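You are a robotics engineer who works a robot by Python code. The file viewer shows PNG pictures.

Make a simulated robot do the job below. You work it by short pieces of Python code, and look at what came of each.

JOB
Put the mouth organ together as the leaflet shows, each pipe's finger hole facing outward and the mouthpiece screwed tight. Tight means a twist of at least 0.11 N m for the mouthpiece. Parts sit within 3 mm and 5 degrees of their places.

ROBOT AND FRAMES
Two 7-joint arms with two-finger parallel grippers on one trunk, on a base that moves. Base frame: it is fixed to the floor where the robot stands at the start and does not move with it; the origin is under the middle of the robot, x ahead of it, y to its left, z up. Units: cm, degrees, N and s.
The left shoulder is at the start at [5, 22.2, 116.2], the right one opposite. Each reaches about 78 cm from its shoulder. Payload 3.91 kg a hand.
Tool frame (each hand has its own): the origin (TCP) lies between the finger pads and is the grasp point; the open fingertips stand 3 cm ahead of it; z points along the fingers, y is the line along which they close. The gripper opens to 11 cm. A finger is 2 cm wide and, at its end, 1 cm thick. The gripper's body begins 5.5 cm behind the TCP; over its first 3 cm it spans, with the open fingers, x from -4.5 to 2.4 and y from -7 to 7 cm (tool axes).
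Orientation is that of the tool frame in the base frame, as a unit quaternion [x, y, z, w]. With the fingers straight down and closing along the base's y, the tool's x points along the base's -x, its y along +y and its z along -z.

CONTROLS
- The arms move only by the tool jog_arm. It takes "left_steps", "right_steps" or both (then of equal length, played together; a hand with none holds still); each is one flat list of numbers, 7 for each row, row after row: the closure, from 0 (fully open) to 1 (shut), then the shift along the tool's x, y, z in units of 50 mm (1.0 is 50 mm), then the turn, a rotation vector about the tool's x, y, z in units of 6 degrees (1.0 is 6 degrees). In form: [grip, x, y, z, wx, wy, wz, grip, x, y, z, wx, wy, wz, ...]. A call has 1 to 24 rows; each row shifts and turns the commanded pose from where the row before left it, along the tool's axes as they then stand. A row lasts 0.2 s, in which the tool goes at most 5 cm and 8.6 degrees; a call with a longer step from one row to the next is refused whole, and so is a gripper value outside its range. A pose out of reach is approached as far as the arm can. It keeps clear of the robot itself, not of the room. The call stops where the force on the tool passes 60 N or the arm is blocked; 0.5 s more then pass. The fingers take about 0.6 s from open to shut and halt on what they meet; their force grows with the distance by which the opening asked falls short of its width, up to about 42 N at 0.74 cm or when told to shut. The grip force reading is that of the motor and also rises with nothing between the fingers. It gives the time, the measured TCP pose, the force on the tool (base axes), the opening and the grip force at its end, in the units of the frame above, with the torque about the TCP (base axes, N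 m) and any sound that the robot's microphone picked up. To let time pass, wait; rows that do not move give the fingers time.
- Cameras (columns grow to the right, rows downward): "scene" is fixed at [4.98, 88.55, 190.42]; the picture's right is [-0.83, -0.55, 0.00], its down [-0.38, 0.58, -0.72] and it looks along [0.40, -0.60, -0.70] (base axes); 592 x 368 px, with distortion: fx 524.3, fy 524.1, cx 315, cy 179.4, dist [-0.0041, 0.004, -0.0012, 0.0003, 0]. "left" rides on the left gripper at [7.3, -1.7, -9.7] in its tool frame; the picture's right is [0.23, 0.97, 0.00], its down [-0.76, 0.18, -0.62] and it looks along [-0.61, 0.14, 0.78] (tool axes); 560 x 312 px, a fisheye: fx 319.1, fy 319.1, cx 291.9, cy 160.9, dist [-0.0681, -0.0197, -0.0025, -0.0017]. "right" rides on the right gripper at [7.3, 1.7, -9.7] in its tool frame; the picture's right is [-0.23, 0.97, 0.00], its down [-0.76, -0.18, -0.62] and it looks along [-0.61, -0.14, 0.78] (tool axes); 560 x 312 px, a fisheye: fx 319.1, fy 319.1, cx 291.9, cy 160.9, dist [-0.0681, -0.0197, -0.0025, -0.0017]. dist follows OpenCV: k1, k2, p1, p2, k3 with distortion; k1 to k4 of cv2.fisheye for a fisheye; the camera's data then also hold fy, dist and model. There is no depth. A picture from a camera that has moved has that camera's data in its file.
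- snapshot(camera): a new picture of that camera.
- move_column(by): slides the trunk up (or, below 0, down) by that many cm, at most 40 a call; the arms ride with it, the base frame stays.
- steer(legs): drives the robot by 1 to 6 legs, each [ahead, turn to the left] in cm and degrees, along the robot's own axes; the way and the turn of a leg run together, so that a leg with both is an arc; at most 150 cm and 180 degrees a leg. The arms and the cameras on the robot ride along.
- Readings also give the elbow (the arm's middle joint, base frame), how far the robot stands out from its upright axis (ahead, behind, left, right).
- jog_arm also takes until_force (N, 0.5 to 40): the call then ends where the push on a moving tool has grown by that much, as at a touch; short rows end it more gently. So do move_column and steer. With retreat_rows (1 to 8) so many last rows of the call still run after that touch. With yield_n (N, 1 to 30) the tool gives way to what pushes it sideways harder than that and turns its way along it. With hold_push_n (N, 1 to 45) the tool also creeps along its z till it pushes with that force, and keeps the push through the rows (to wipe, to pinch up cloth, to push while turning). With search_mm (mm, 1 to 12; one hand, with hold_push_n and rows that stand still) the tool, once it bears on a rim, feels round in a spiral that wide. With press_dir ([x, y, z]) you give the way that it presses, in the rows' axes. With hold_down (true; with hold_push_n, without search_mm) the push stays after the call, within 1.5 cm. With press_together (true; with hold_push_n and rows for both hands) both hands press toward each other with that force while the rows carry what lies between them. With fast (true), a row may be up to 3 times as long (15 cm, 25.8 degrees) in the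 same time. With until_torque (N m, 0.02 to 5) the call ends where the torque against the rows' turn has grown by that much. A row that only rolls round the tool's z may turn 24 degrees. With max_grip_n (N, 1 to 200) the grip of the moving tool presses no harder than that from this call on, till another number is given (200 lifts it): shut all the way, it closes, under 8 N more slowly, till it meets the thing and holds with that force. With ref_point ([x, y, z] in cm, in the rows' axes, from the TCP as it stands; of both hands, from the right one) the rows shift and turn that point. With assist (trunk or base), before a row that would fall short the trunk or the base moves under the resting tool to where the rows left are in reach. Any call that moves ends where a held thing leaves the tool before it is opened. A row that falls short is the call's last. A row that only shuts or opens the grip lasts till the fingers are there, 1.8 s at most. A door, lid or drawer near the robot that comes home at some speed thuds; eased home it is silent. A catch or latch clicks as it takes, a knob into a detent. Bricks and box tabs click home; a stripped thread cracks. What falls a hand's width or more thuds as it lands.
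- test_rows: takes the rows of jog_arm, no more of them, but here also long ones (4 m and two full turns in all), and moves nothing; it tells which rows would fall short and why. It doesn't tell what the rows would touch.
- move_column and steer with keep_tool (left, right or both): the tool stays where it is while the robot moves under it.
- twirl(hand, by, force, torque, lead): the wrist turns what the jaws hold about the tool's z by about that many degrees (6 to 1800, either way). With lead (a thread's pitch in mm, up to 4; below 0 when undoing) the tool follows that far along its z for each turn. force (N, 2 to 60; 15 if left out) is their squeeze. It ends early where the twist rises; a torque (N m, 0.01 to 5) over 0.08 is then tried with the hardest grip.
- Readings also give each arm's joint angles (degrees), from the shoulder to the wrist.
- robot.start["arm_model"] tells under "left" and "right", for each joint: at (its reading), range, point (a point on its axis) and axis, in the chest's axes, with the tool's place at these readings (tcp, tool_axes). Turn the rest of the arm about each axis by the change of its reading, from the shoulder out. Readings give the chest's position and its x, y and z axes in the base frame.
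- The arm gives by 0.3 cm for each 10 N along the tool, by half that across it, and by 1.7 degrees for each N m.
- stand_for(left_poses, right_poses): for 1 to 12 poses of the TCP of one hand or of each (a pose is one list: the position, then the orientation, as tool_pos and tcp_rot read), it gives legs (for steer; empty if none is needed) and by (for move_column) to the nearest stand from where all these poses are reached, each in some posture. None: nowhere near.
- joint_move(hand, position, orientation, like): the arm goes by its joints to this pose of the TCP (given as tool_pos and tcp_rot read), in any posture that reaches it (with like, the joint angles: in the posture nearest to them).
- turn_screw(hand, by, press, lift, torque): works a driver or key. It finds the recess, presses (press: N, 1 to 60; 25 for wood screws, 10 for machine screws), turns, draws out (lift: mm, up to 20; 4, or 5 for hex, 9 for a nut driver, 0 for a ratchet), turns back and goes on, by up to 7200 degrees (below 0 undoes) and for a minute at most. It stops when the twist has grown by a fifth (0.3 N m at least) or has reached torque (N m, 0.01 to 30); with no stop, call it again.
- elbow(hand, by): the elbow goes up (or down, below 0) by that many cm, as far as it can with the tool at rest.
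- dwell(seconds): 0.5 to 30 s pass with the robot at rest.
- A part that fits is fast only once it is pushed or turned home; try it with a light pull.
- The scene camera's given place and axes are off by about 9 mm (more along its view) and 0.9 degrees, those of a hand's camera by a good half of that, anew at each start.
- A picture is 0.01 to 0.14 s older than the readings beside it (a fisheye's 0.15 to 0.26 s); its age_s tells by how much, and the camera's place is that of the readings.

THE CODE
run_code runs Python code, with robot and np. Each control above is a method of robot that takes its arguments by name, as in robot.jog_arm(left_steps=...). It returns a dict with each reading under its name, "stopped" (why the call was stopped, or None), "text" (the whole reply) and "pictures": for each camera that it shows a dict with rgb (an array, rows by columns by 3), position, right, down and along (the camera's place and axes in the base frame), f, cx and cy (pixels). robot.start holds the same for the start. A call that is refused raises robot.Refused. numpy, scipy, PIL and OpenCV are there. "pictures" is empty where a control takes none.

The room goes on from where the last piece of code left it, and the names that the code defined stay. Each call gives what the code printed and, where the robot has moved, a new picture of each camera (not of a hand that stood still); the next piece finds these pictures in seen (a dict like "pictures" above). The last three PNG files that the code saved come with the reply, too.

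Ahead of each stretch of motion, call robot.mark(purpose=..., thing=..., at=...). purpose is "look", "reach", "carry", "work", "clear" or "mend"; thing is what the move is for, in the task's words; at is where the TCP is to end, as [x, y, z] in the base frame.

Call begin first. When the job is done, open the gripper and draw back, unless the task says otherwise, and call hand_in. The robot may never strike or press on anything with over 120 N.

Request:
begin()

```text
The code runs in /workdir/runs/start0.
time: 0.0
left_tool_pos: [33.86, 3.96, 106.36]
left_tcp_rot: [0.0, 1.0, 0.0, 0.0]
left_ft_force: [-0.5, 0.4, 0.1]
left_ft_torque: [0.0, -0.03, -0.01]
left_grip_width: 11.0
left_grip_force: 0.0
left_joint angles: [103.6, 24.0, -85.7, 113.3, -74.6, 94.0, -89.6]
left_elbow: [32.36, 32.56, 122.96]
right_tool_pos: [19.73, -43.04, 110.26]
right_tcp_rot: [0.0, 1.0, 0.001, 0.0]
right_ft_force: [0.6, -0.9, -0.1]
right_ft_torque: [0.03, 0.02, 0.0]
right_grip_width: 10.99
right_grip_force: 0.0
right_joint angles: [64.4, 123.6, -44.6, 129.1, 116.0, -98.6, 13.1]
right_elbow: [-8.26, -47.56, 124.4]
trunk travel left (down, up): [-40.4, 7.9]
robot x, y, heading: [0.09, -0.32, 0.2]
stands out: [39.2, 29.3, 38.0, 54.4]
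chest position: [0.09, -0.06, 116.17]
chest axes: [[1.0, 0.0, 0.0], [0.0, 1.0, 0.0], [0.0, 0.0, 1.0]]
at 0 s; pictures: scene, right, left
```

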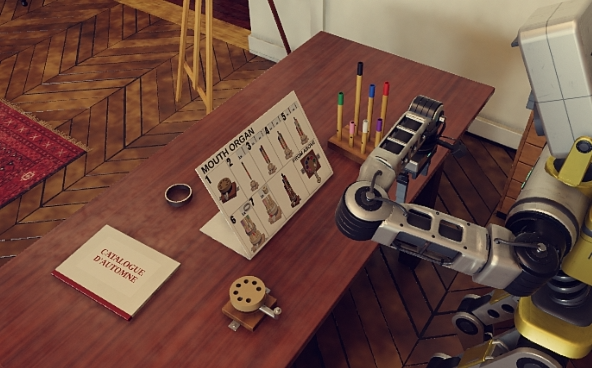

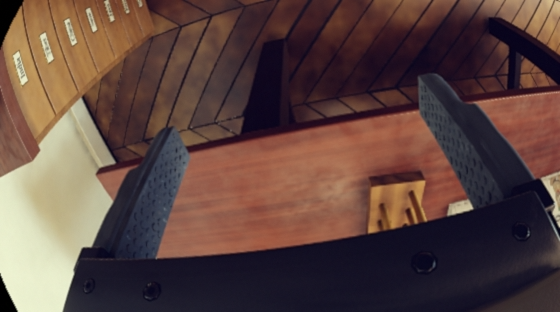

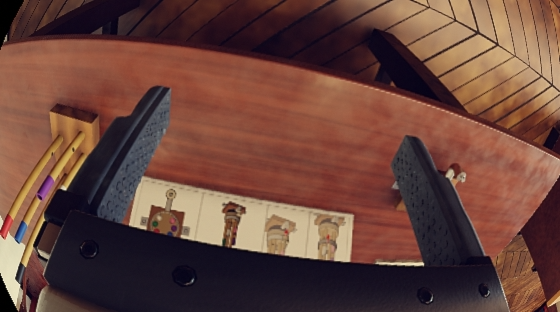

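```python
from PIL import Image
import cv2
print(robot.start.keys())
P=robot.start['pictures']
for k,v in P.items():
    print(k,{a:b for a,b in v.items() if a!='rgb'})
def crop(img,x0,y0,x1,y1,s,name):
    im=Image.fromarray(np.asarray(img).astype(np.uint8)).crop((x0,y0,x1,y1))
    im=im.resize((int((x1-x0)*s),int((y1-y0)*s)),Image.LANCZOS)
    im.save(name)
sc=P['scene']['rgb']
crop(sc,185,80,345,265,6,'a.png')
crop(sc,315,50,425,175,8,'b.png')
crop(sc,205,260,305,345,10,'c.png')
print(robot.start['arm_model'])
```

```text
dict_keys(['stopped', 'text', 'time', 'left_tool_pos', 'left_tcp_rot', 'left_ft_force', 'left_ft_torque', 'left_grip_width', 'left_grip_force', 'left_joint angles', 'left_elbow', 'right_tool_pos', 'right_tcp_rot', 'right_ft_force', 'right_ft_torque', 'right_grip_width', 'right_grip_force', 'right_joint angles', 'right_elbow', 'trunk travel left (down, up)', 'robot x, y, heading', 'stands out', 'chest position', 'chest axes', 'pictures', 'arm_model'])
scene {'position': array([  4.98,  88.55, 190.42]), 'right': array([-0.8333, -0.5529,  0.    ]), 'down': array([-0.3844,  0.5794, -0.7187]), 'along': array([ 0.3974, -0.5989, -0.6953]), 'f': 524.3, 'cx': 315.0, 'cy': 179.4, 'fy': 524.1, 'dist': array([-0.0041,  0.004 , -0.0012,  0.0003,  0.    ]), 'model': 'radial', 'age_s': 0.111}
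right {'position': array([ 12.57, -41.34, 120.14]), 'right': array([0.2271, 0.9738, 0.004 ]), 'down': array([ 0.7609, -0.18  ,  0.6234]), 'along': array([ 0.6078, -0.1385, -0.7819]), 'f': 319.1, 'cx': 291.9, 'cy': 160.9, 'fy': 319.1, 'dist': array([-0.0681, -0.0197, -0.0025, -0.0017]), 'model': 'fisheye', 'age_s': 0.215}
left {'position': array([ 26.64,   2.19, 116.34]), 'right': array([-0.2268,  0.9739, -0.0025]), 'down': array([0.7613, 0.1788, 0.6232]), 'along': array([ 0.6075,  0.1394, -0.7821]), 'f': 319.1, 'cx': 291.9, 'cy': 160.9, 'fy': 319.1, 'dist': array([-0.0681, -0.0197, -0.0025, -0.0017]), 'model': 'fisheye', 'age_s': 0.232}
{'left': {'at': [103.61, 24.01, -85.69, 113.33, -74.64, 93.98, -89.64], 'range': [[-66.0, 170.0], [-23.0, 147.0], [-147.0, 147.0], [2.0, 144.0], [-164.0, 164.0], [-115.0, 115.0], [-172.0, 172.0]], 'point': [[5.0, 15.78, 0.0], [5.0, 22.22, 0.0], [12.93, 25.86, 1.92], [32.18, 32.51, 6.73], [34.05, 23.34, 7.9], [33.94, 3.81, 9.27], [33.94, 3.8, 3.77]], 'axis': [[0.0, -1.0, 0.0], [-0.2353, 0.0, 0.9719], [-0.8878, -0.4069, -0.2149], [0.2644, -0.0687, -0.962], [0.0058, 0.9976, -0.0697], [1.0, -0.0058, -0.0001], [0.0001, 0.0003, 1.0]], 'slides': [False, False, False, False, False, False, False], 'tcp': [33.94, 3.8, -9.73], 'tool_axes': [[-1.0, -0.0005, 0.0001], [-0.0005, 1.0, -0.0003], [-0.0001, -0.0003, -1.0]]}, 'right': {'at': [64.39, 123.56, -44.62, 129.12, 115.96, -98.64, 13.15], 'range': [[-66.0, 170.0], [-23.0, 147.0], [-147.0, 147.0], [2.0, 144.0], [-164.0, 164.0], [-115.0, 115.0], [-172.0, 172.0]], 'point': [[5.0, -15.78, 0.0], [5.0, -22.22, 0.0], [0.55, -29.66, 2.13], [-8.17, -47.8, 7.89], [0.99, -47.51, 10.14], [19.84, -43.12, 13.1], [19.84, -43.11, 7.6]], 'axis': [[0.0, -1.0, 0.0], [-0.4323, 0.0, -0.9017], [-0.4985, -0.8333, 0.239], [-0.2312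, 0.3935, 0.8898], [0.9627, 0.2244, 0.1509], [0.2274, -0.9738, -0.0022], [0.0001, 0.0023, -1.0]], 'slides': [False, False, False, False, False, False, False], 'tcp': [19.84, -43.07, -5.9], 'tool_axes': [[-1.0, 0.0001, -0.0001], [0.0001, 1.0, 0.0023], [0.0001, 0.0023, -1.0]]}}
at 0 s; pictures: a.png, b.png, c.png
```

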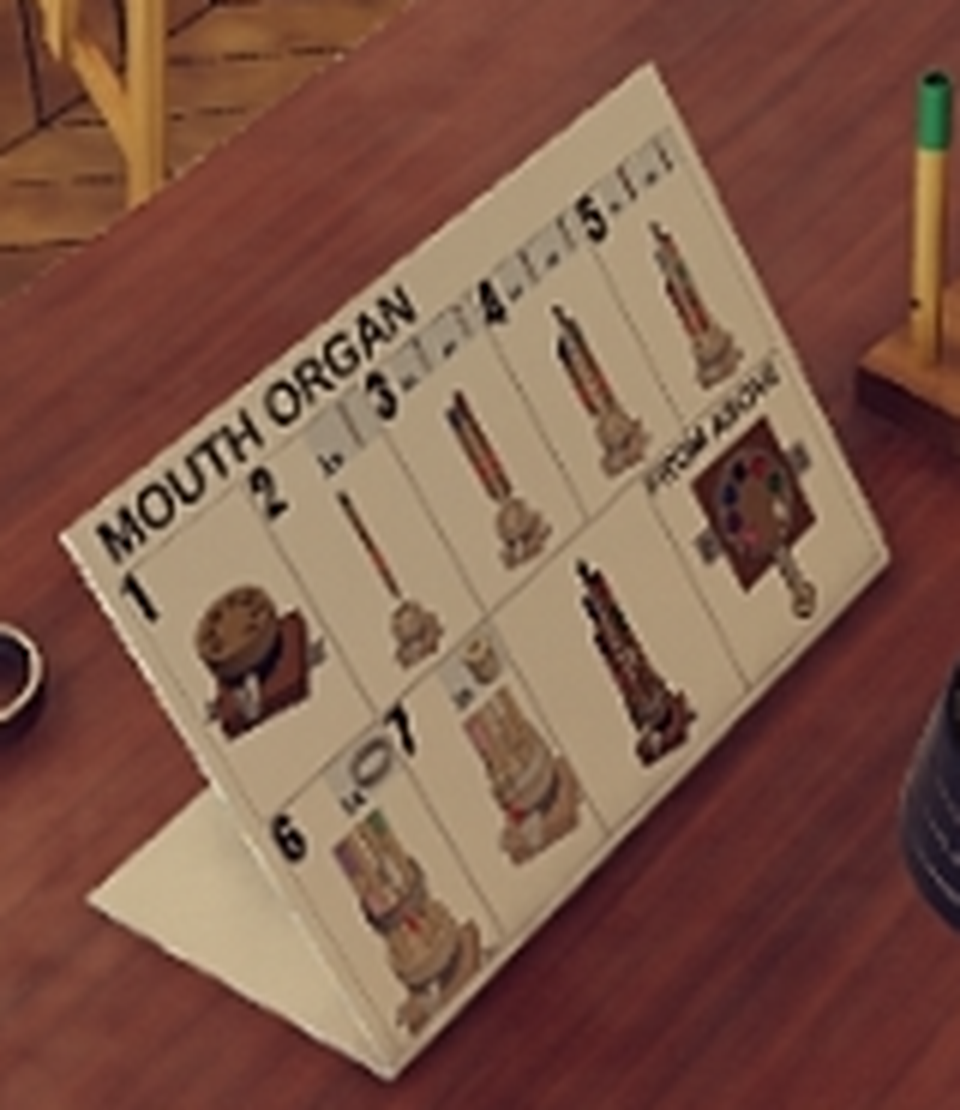

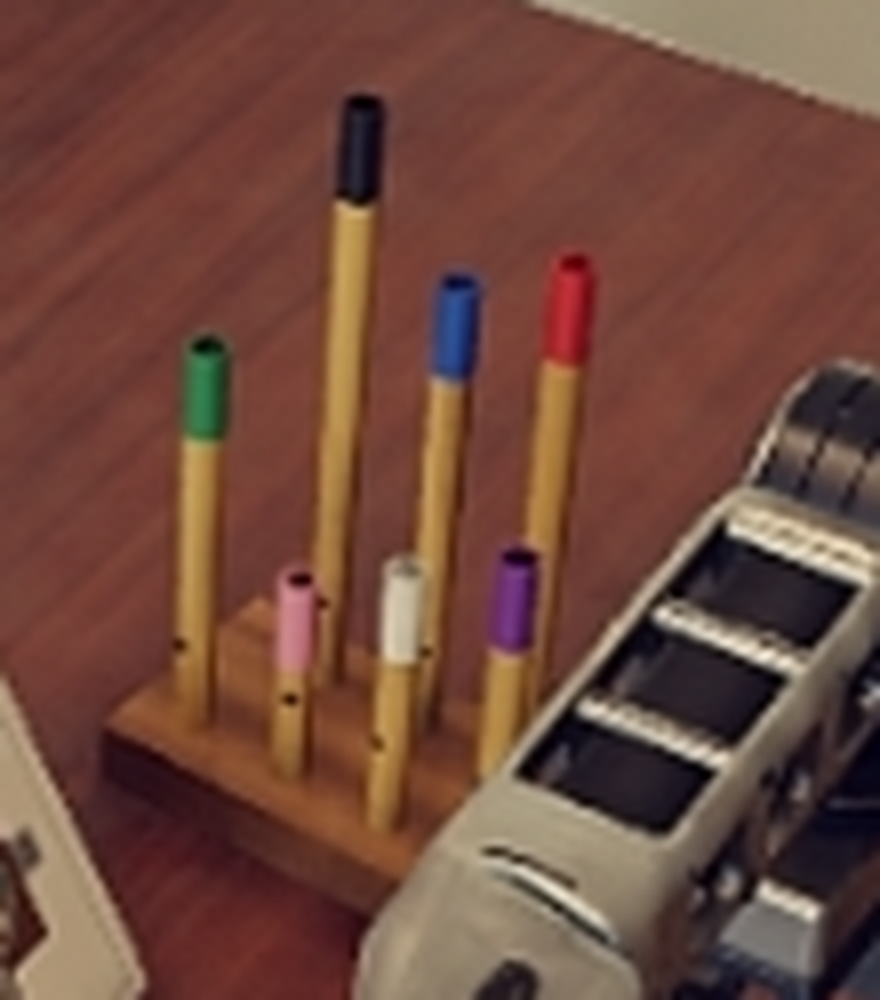

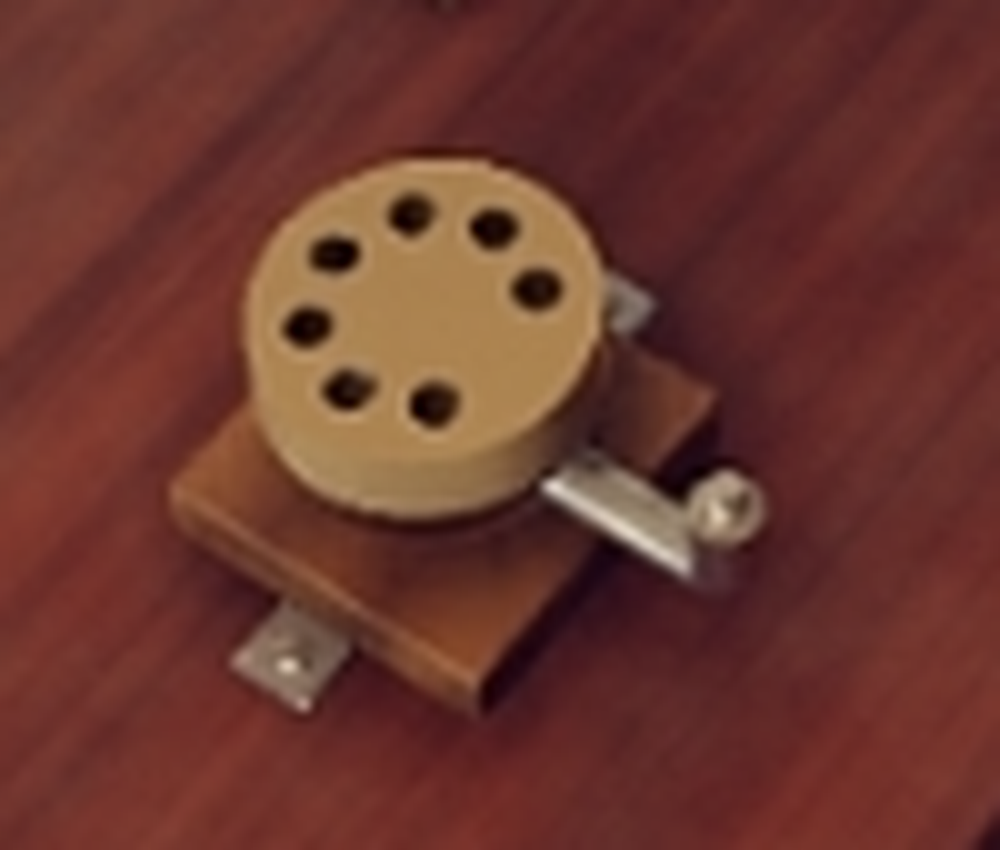

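```python
def avg(cam,n=8):
    a=[];
    for i in range(n):
        r=robot.snapshot(camera=cam)
        p=r['pictures'][cam]; a.append(np.asarray(p['rgb']).astype(float))
    q=dict(p); q['rgb']=np.mean(a,0); q['sd']=np.std(a,0).mean()
    return q
S0=avg('scene',10); L0=avg('left',6); R0=avg('right',6)
print(S0['sd'],L0['sd'],R0['sd'])
crop(L0['rgb'],120,160,370,280,5,'a.png')
crop(L0['rgb'],0,0,560,312,2.5,'b.png')
crop(S0['rgb'],0,0,592,368,2.5,'c.png')
r=robot.snapshot(camera='scene');print(r['text'])
```

```text
0.7061066402826641 3.358885515187068 3.550497830817351
taken
at 0 s; pictures: a.png, b.png, c.png
```

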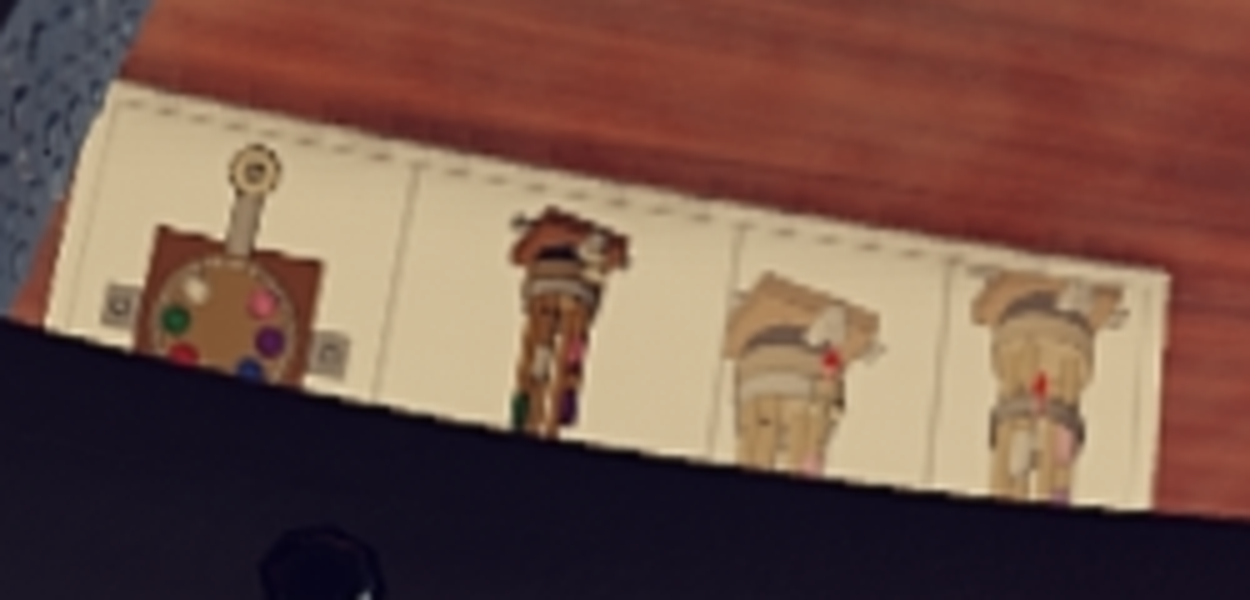

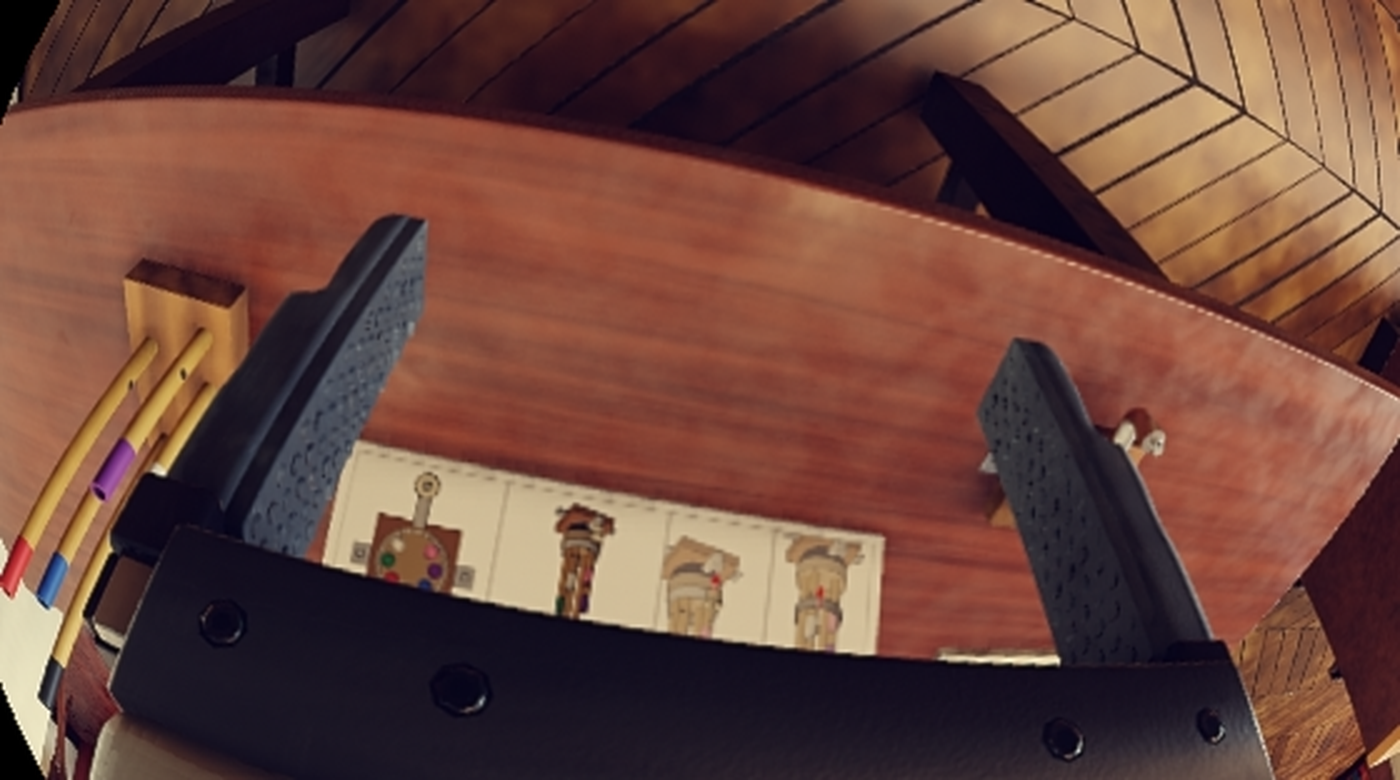

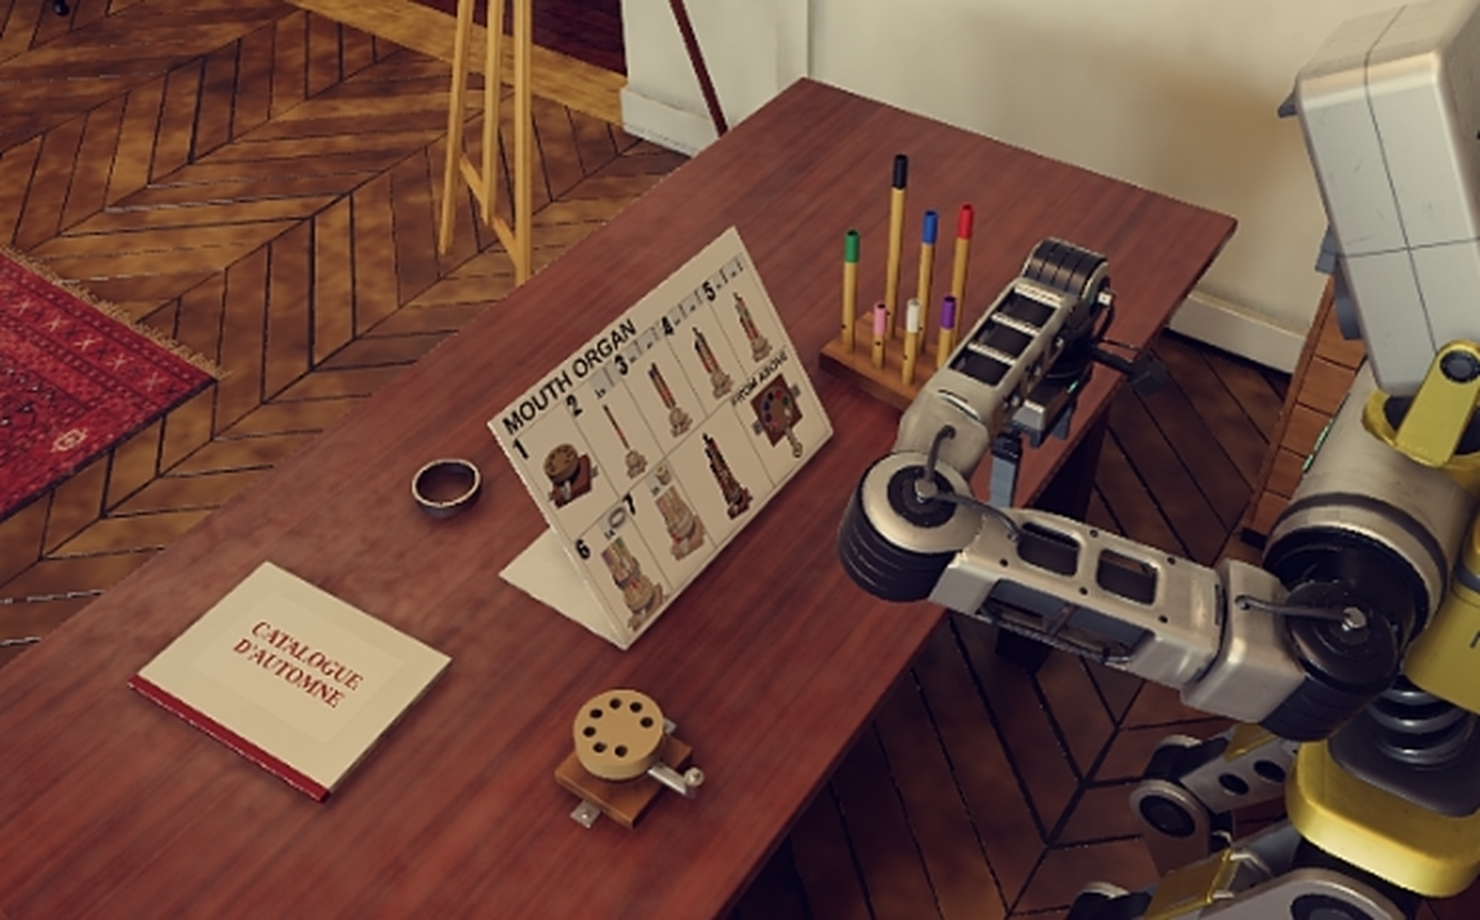

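```python
from scipy.spatial.transform import Rotation as Rot
from scipy.optimize import least_squares
np.set_printoptions(precision=2,suppress=True,linewidth=160)
def Kof(p): return np.array([[p['f'],0,p['cx']],[0,p['fy'],p['cy']],[0,0,1.]])
def Rof(p):
    M=np.array([p['right'],p['down'],p['along']],float).T
    u,s,vt=np.linalg.svd(M); return u@vt
def ray(p,uv):
    uv=np.array(uv,float).reshape(-1,1,2)
    if p['model']=='fisheye':
        x=(uv[:,0,0]-p['cx'])/p['f']; y=(uv[:,0,1]-p['cy'])/p['fy']
        td=np.hypot(x,y); th=td.copy(); k=p['dist']
        for i in range(20):
            f=th*(1+k[0]*th**2+k[1]*th**4+k[2]*th**6+k[3]*th**8)-td
            df=1+3*k[0]*th**2+5*k[1]*th**4+7*k[2]*th**6+9*k[3]*th**8
            th=np.clip(th-f/df,0,1.33)
        s=np.sin(th)/np.maximum(td,1e-9)
        d=np.c_[x*s,y*s,np.cos(th)]
    else:
        n=cv2.undistortPoints(uv,Kof(p),np.array(p['dist'],float)).reshape(-1,2)
        d=np.c_[n,np.ones(len(n))]; d/=np.linalg.norm(d,axis=1)[:,None]
    d=d@Rof(p).T
    return d[0] if len(d)==1 else d
def proj(p,X):
    X=np.array(X,float); one=X.ndim==1
    c=(X.reshape(-1,3)-p['position'])@Rof(p)
    k=p['dist']
    if p['model']=='fisheye':
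        r=np.hypot(c[:,0],c[:,1]); th=np.arctan2(r,c[:,2]); th=np.minimum(th,1.33)
        td=th*(1+k[0]*th**2+k[1]*th**4+k[2]*th**6+k[3]*th**8)
        x=c[:,0]/np.maximum(r,1e-9)*td; y=c[:,1]/np.maximum(r,1e-9)*td
    else:
        a=c[:,0]/c[:,2]; b=c[:,1]/c[:,2]; r2=a*a+b*b
        g=1+k[0]*r2+k[1]*r2*r2+k[4]*r2**3
        x=a*g+2*k[2]*a*b+k[3]*(r2+2*a*a); y=b*g+k[2]*(r2+2*b*b)+2*k[3]*a*b
    o=np.c_[x*p['f']+p['cx'],y*p['fy']+p['cy']]
    return o[0] if one else o
def onz(p,uv,z):
    d=ray(p,uv); d2=np.atleast_2d(d)
    t=(z-p['position'][2])/d2[:,2]
    o=p['position']+d2*t[:,None]
    return o[0] if d.ndim==1 else o
def tri(obs):
    A=np.zeros((3,3)); b=np.zeros(3)
    for p,uv in obs:
        d=ray(p,uv); M=np.eye(3)-np.outer(d,d); A+=M; b+=M@p['position']
    X=np.linalg.solve(A,b)
    return X,[np.round(proj(p,X)-uv,1) for p,uv in obs]
def cp(x0,y0,s,u,v): return (x0+(u+.5)/s-.5,y0+(v+.5)/s-.5)
print('leaf R',tri([(S0,cp(185,80,6,888,558)),(L0,cp(120,160,5,115,80))]))
print('leaf L',tri([(S0,cp(185,80,6,388,1080)),(L0,cp(120,160,5,1168,272))]))
for n,a,b in [('red',(574,262),(8,590)),('blue',(457,283),(45,603)),('black',(362,103),(47,705)),('purple',(517,556),(100,492))]:
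    print(n,tri([(S0,cp(315,50,8,*a)),(L0,cp(0,0,2.5,*b))]))
print('neck',tri([(S0,cp(205,260,10,725,508)),(L0,cp(0,0,2.5,1157,442))]))
crop(R0['rgb'],340,150,480,250,8,'a.png')
```

```text
leaf R (array([ 68.29, -17.01,  75.02]), [array([-0.1, -1.1]), array([ 1.2, -1.4])])
leaf L (array([69.28, 24.74, 74.26]), [array([-0.6, -1.2]), array([ 0.9, -1.6])])
red (array([ 60.07, -33.16, 103.19]), [array([ 0.8, -0.8]), array([1.3, 0.1])])
blue (array([ 65.02, -33.68, 100.25]), [array([ 0.9, -1. ]), array([ 1.7, -0.1])])
black (array([ 69.88, -34.17, 106.17]), [array([ 1., -1.]), array([1.5, 0. ])])
purple (array([ 58.58, -27.62,  93.96]), [array([ 0.8, -1.4]), array([ 2.3, -0.8])])
neck (array([50.3 , 36.87, 81.32]), [array([-0.6, -0.7]), array([ 0.5, -1.2])])
at 0 s; pictures: a.png
```

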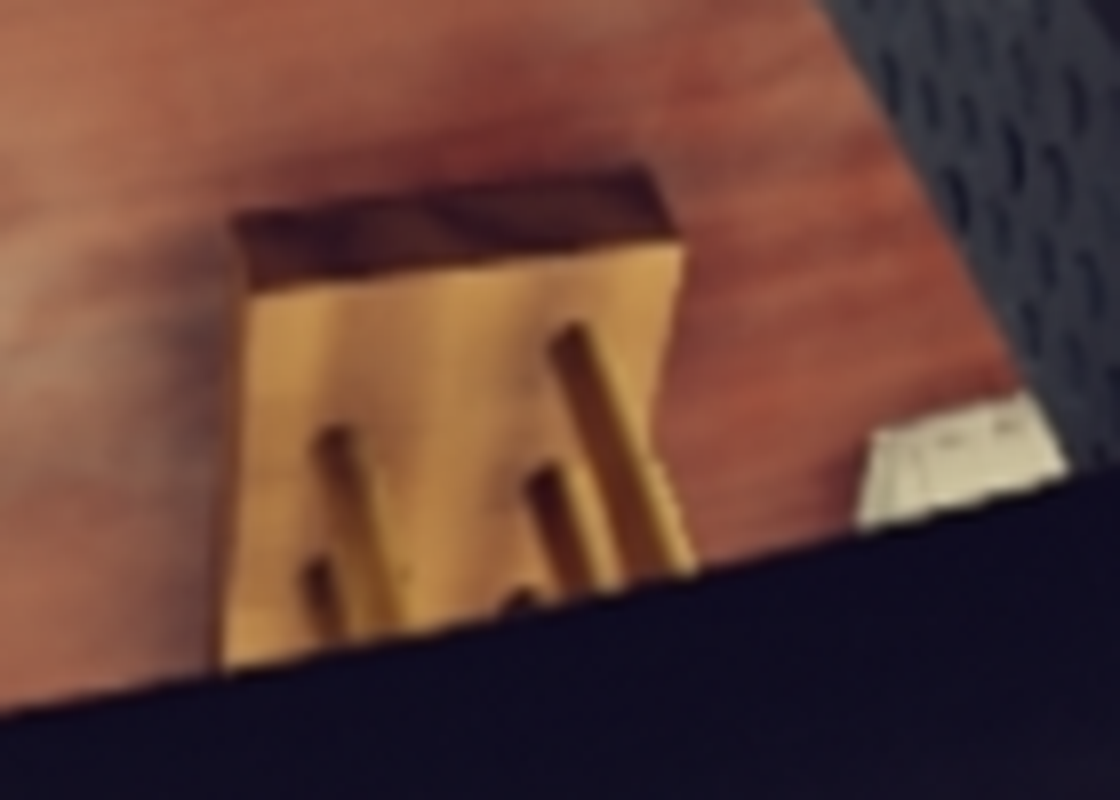

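```python
ZT=74.8
for n,uv,z in [('ring',(446,482),ZT+2.5),('tab c1',(803,78),ZT),('tab c2',(1237,220),ZT),('tab e',(725,915),ZT),('tab far',(0,672),ZT),('leaf back',(500,574),ZT),('book1',(267,563),ZT+1),('book2',(452,660),ZT+1),('book3',(325,795),ZT+1),('book4',(130,682),ZT+1),('rack',(822,350),ZT+3)]:
    print(n,onz(S0,cp(0,0,2.5,*uv),z))
holes_px=[(433,405),(347,389),(307,327),(335,254),(410,214),(493,229),(537,289)]
for z in (82,84):
    print(np.array([onz(S0,cp(205,260,10,*h),z) for h in holes_px]))
for uv in [(168,492),(480,690),(716,398)]: print(onz(S0,cp(205,260,10,*uv),ZT+1.6))
# leaflet top
for uv,y in [((60,535),24.8),((651,62),-17)]:
    d=ray(S0,cp(185,80,6,*uv)); t=(y-S0['position'][1])/d[1]; print('top',S0['position']+t*d)
src=np.float32([cp(185,80,6,*u) for u in [(62,535),(651,62),(888,558),(390,1078)]])
W,H=1680,1080
Hm=cv2.getPerspectiveTransform(src,np.float32([[0,0],[W,0],[W,H],[0,H]]))
o=cv2.warpPerspective(S0['rgb'].astype(np.float32),Hm,(W,H),flags=cv2.INTER_LANCZOS4)
Image.fromarray(np.clip(o*1.35,0,255).astype(np.uint8)).save('a.png')
```

```text
ring [100.99  18.79  77.3 ]
tab c1 [121.79 -92.27  74.8 ]
tab c2 [ 41.38 -91.95  74.8 ]
tab e [41.54 44.09 74.8 ]
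tab far [122.83  64.98  74.8 ]
leaf back [87.34 24.67 74.8 ]
book1 [110.18  38.9   75.8 ]
book2 [82.62 37.17 75.8 ]
book3 [81.45 56.2  75.8 ]
book4 [109.11  58.28  75.8 ]
rack [ 76.16 -26.9   77.8 ]
[[57.32 38.88 82.  ]
 [59.33 39.67 82.  ]
 [61.26 38.85 82.  ]
 [62.05 36.83 82.  ]
 [61.26 34.88 82.  ]
 [59.27 34.09 82.  ]
 [57.27 34.88 82.  ]]
[[56.35 39.79 84.  ]
 [58.32 40.58 84.  ]
 [60.22 39.76 84.  ]
 [61.   37.78 84.  ]
 [60.22 35.87 84.  ]
 [58.27 35.1  84.  ]
 [56.31 35.87 84.  ]]
[63.94 41.95 76.4 ]
[54.03 41.96 76.4 ]
[54.18 32.19 76.4 ]
top [ 83.63  24.8  100.68]
top [ 82.86 -17.   100.83]
at 0 s; pictures: a.png
```

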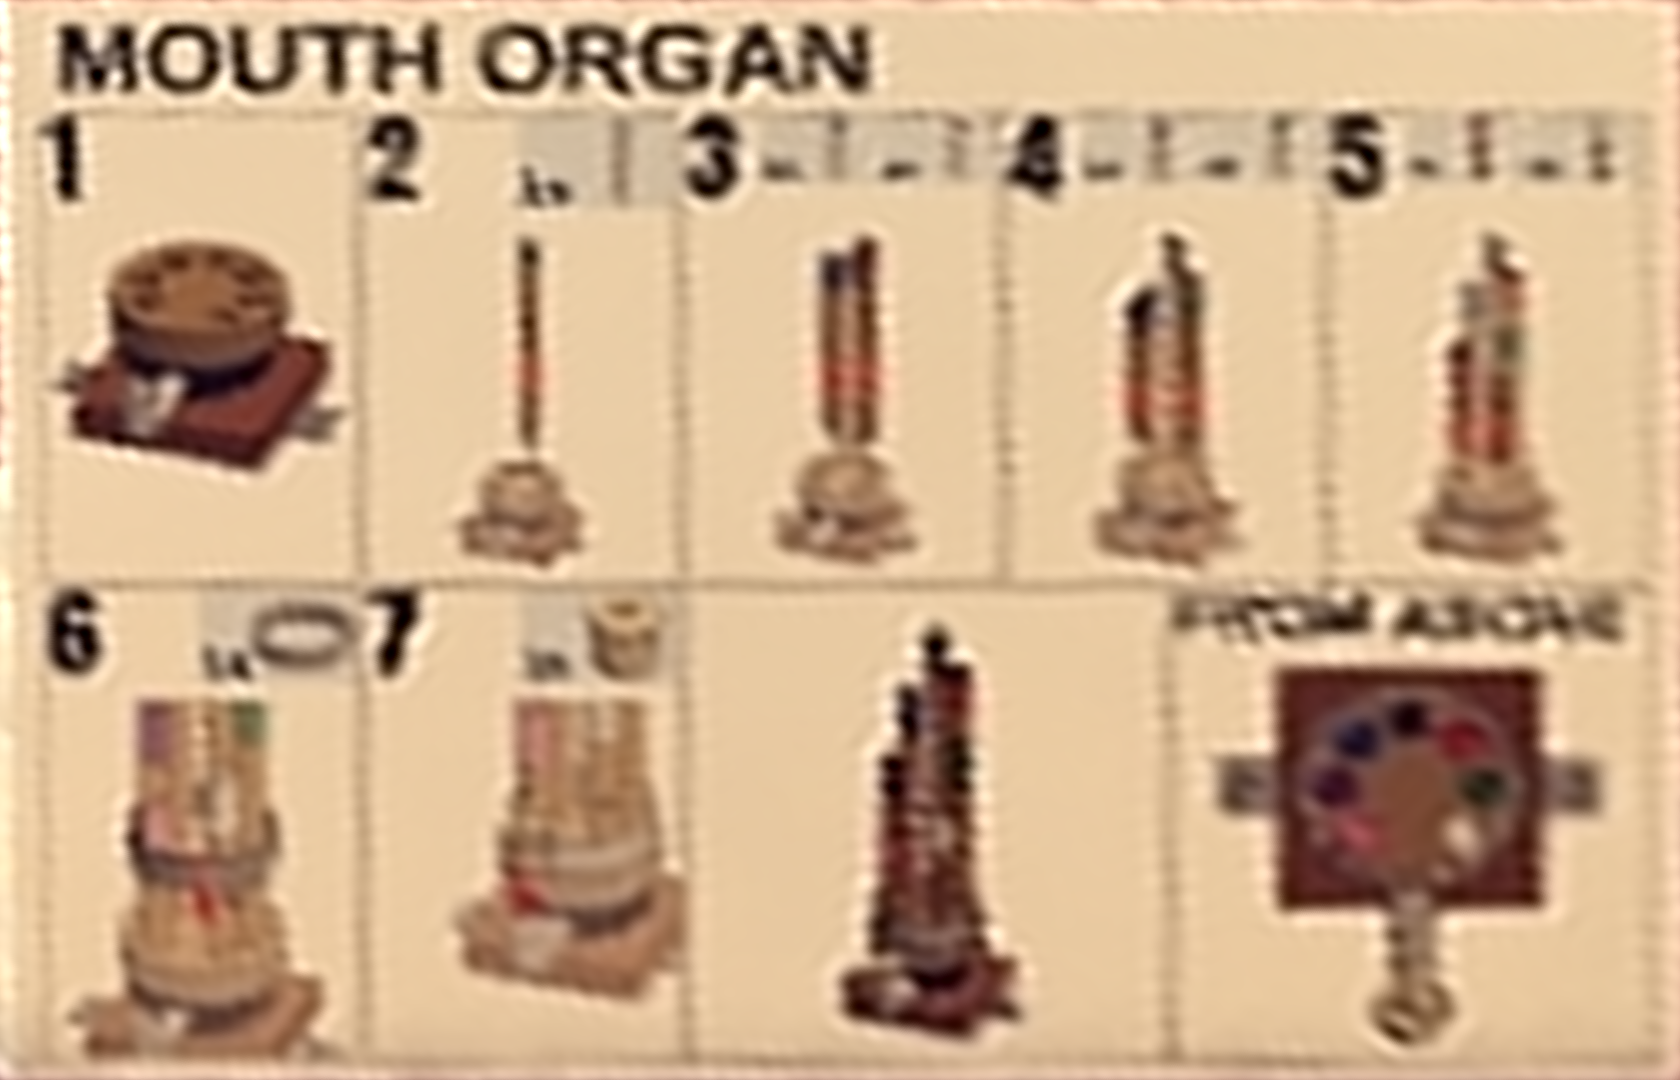

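```python
def topview(p,x0,x1,y0,y1,z,s):
    xs=np.arange(x1,x0,-1/s); ys=np.arange(y1,y0,-1/s)
    X,Y=np.meshgrid(xs,ys,indexing='ij')
    uv=proj(p,np.c_[X.ravel(),Y.ravel(),np.full(X.size,z)]).astype(np.float32)
    return np.clip(cv2.remap(p['rgb'].astype(np.float32),uv[:,0].reshape(X.shape),uv[:,1].reshape(X.shape),cv2.INTER_CUBIC),0,255).astype(np.uint8)
Image.fromarray(np.vstack([topview(p,35,125,-95,85,ZT,6) for p in (S0,L0,R0)])).save('a.png')
crop(S0['rgb'],155,172,205,217,16,'b.png')
crop(R0['rgb'],0,0,560,312,2.5,'c.png')
```

```text
at 0 s; pictures: a.png, b.png, c.png
```

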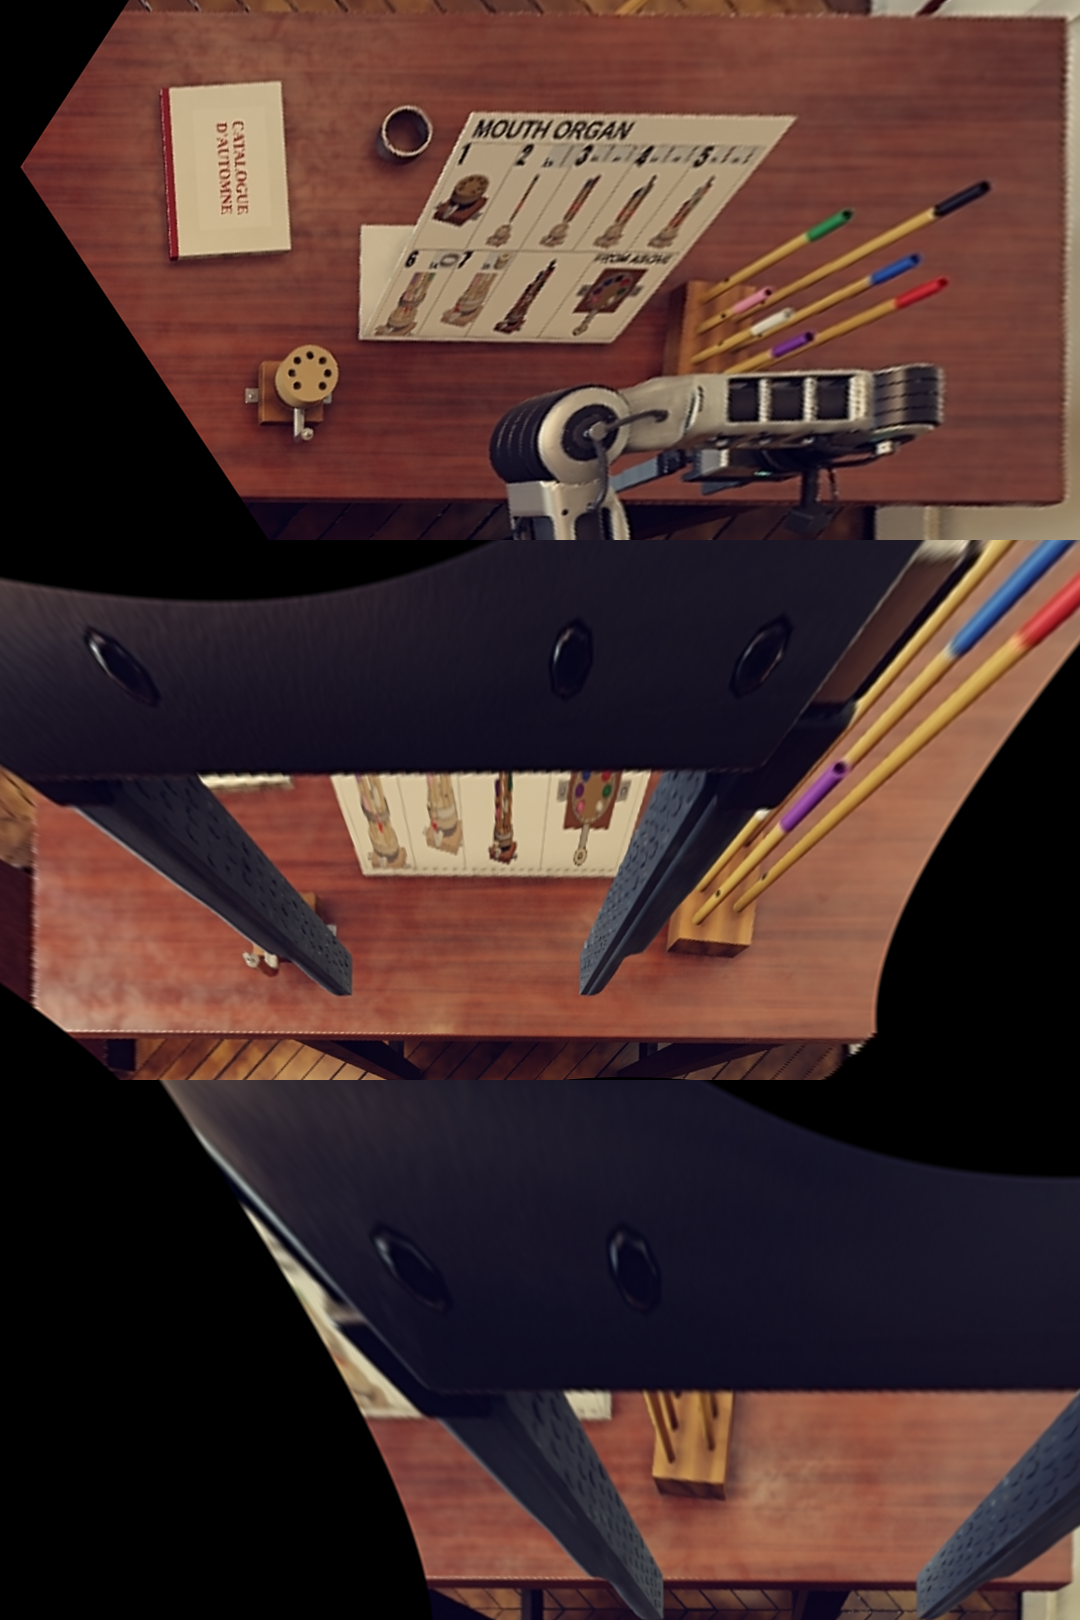

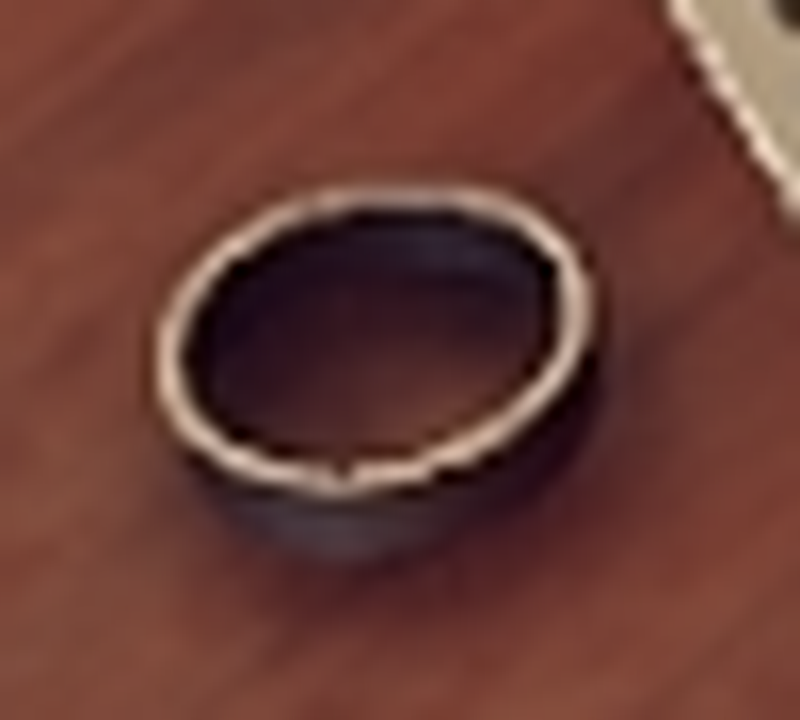

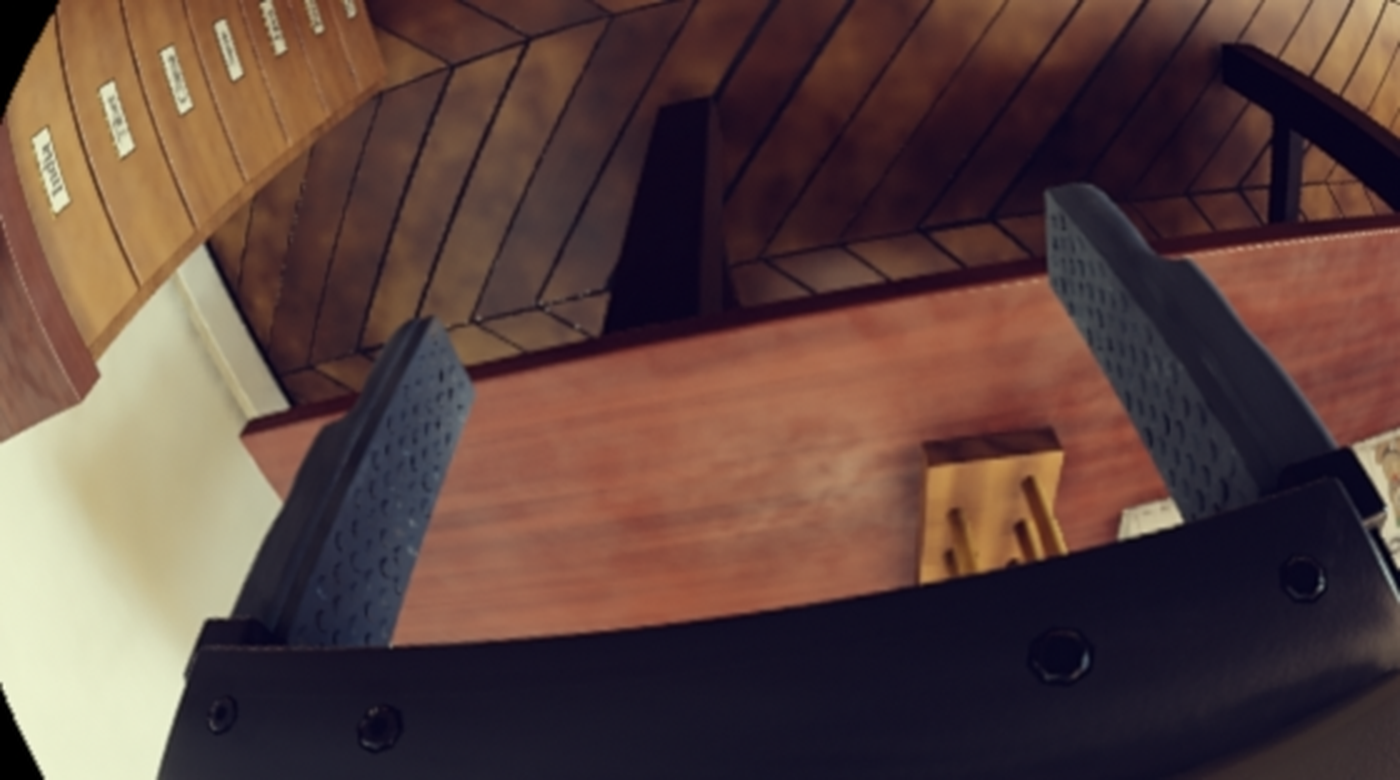

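```python
for z in (0,6):
    print('R foot',[onz(R0,cp(0,0,2.5,*u),z) for u in [(662,105),(712,97),(1225,47),(1258,45)]])
    print('L foot',[onz(L0,cp(0,0,2.5,*u),z) for u in [(935,73),(975,82),(1120,255),(1160,270)]])
g=lambda im,ga=0.5: 255*(np.clip(im,0,255)/255)**ga
crop(g(S0['rgb']),280,150,592,368,4.5,'a.png')
crop(g(L0['rgb']),0,0,560,312,2.5,'b.png')
crop(g(R0['rgb']),0,0,560,312,2.5,'c.png')
for z in (8,15,25): print('wheel',onz(S0,cp(0,0,2.5,1168,812),z),onz(S0,cp(0,0,2.5,1100,900),z))
for z in (60,70,80): print('yellow',onz(S0,cp(0,0,2.5,1295,790),z),onz(S0,cp(0,0,2.5,1400,860),z))
print(robot.stand_for(right_poses=[[74,-29,96,0,1,0,0],[70,-34,110,0,1,0,0],[50,5,110,0,1,0,0]],left_poses=[[50,37,85,0,1,0,0]]))
```

```text
R foot [array([ 45.74, -59.53,   0.  ]), array([ 46.34, -51.66,   0.  ]), array([47.4 , 41.27,  0.  ]), array([46.72, 50.1 ,  0.  ])]
L foot [array([47.65, 38.6 ,  0.  ]), array([46.98, 45.2 ,  0.  ]), array([67.68, 83.6 ,  0.  ]), array([67.72, 93.82,  0.  ])]
R foot [array([ 44.09, -58.62,   6.  ]), array([ 44.65, -51.14,   6.  ]), array([45.66, 37.14,  6.  ]), array([45.01, 45.53,  6.  ])]
L foot [array([46.57, 36.72,  6.  ]), array([45.93, 42.99,  6.  ]), array([65.57, 79.4 ,  6.  ]), array([65.6, 89.1,  6. ])]
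wheel [ 15.   -33.49   8.  ] [ 17.84 -14.13   8.  ]
wheel [ 14.61 -28.81  15.  ] [ 17.35 -10.19  15.  ]
wheel [ 14.07 -22.12  25.  ] [16.64 -4.56 25.  ]
yellow [ 1.25 -9.25 60.  ] [-10.99  -7.03  60.  ]
yellow [ 1.53 -1.75 70.  ] [-9.77  0.3  70.  ]
yellow [ 1.82  5.75 80.  ] [-8.54  7.63 80.  ]
{'stopped': None, 'text': 'legs: [[0.0, -14.0], [30.92, 0.0], [0.0, 14.0]]\nby: -10.0', 'legs': [[0.0, -14.0], [30.92, 0.0], [0.0, 14.0]], 'by': -10.0, 'pictures': {}}
at 0 s; pictures: scene, a.png, b.png, c.png
```

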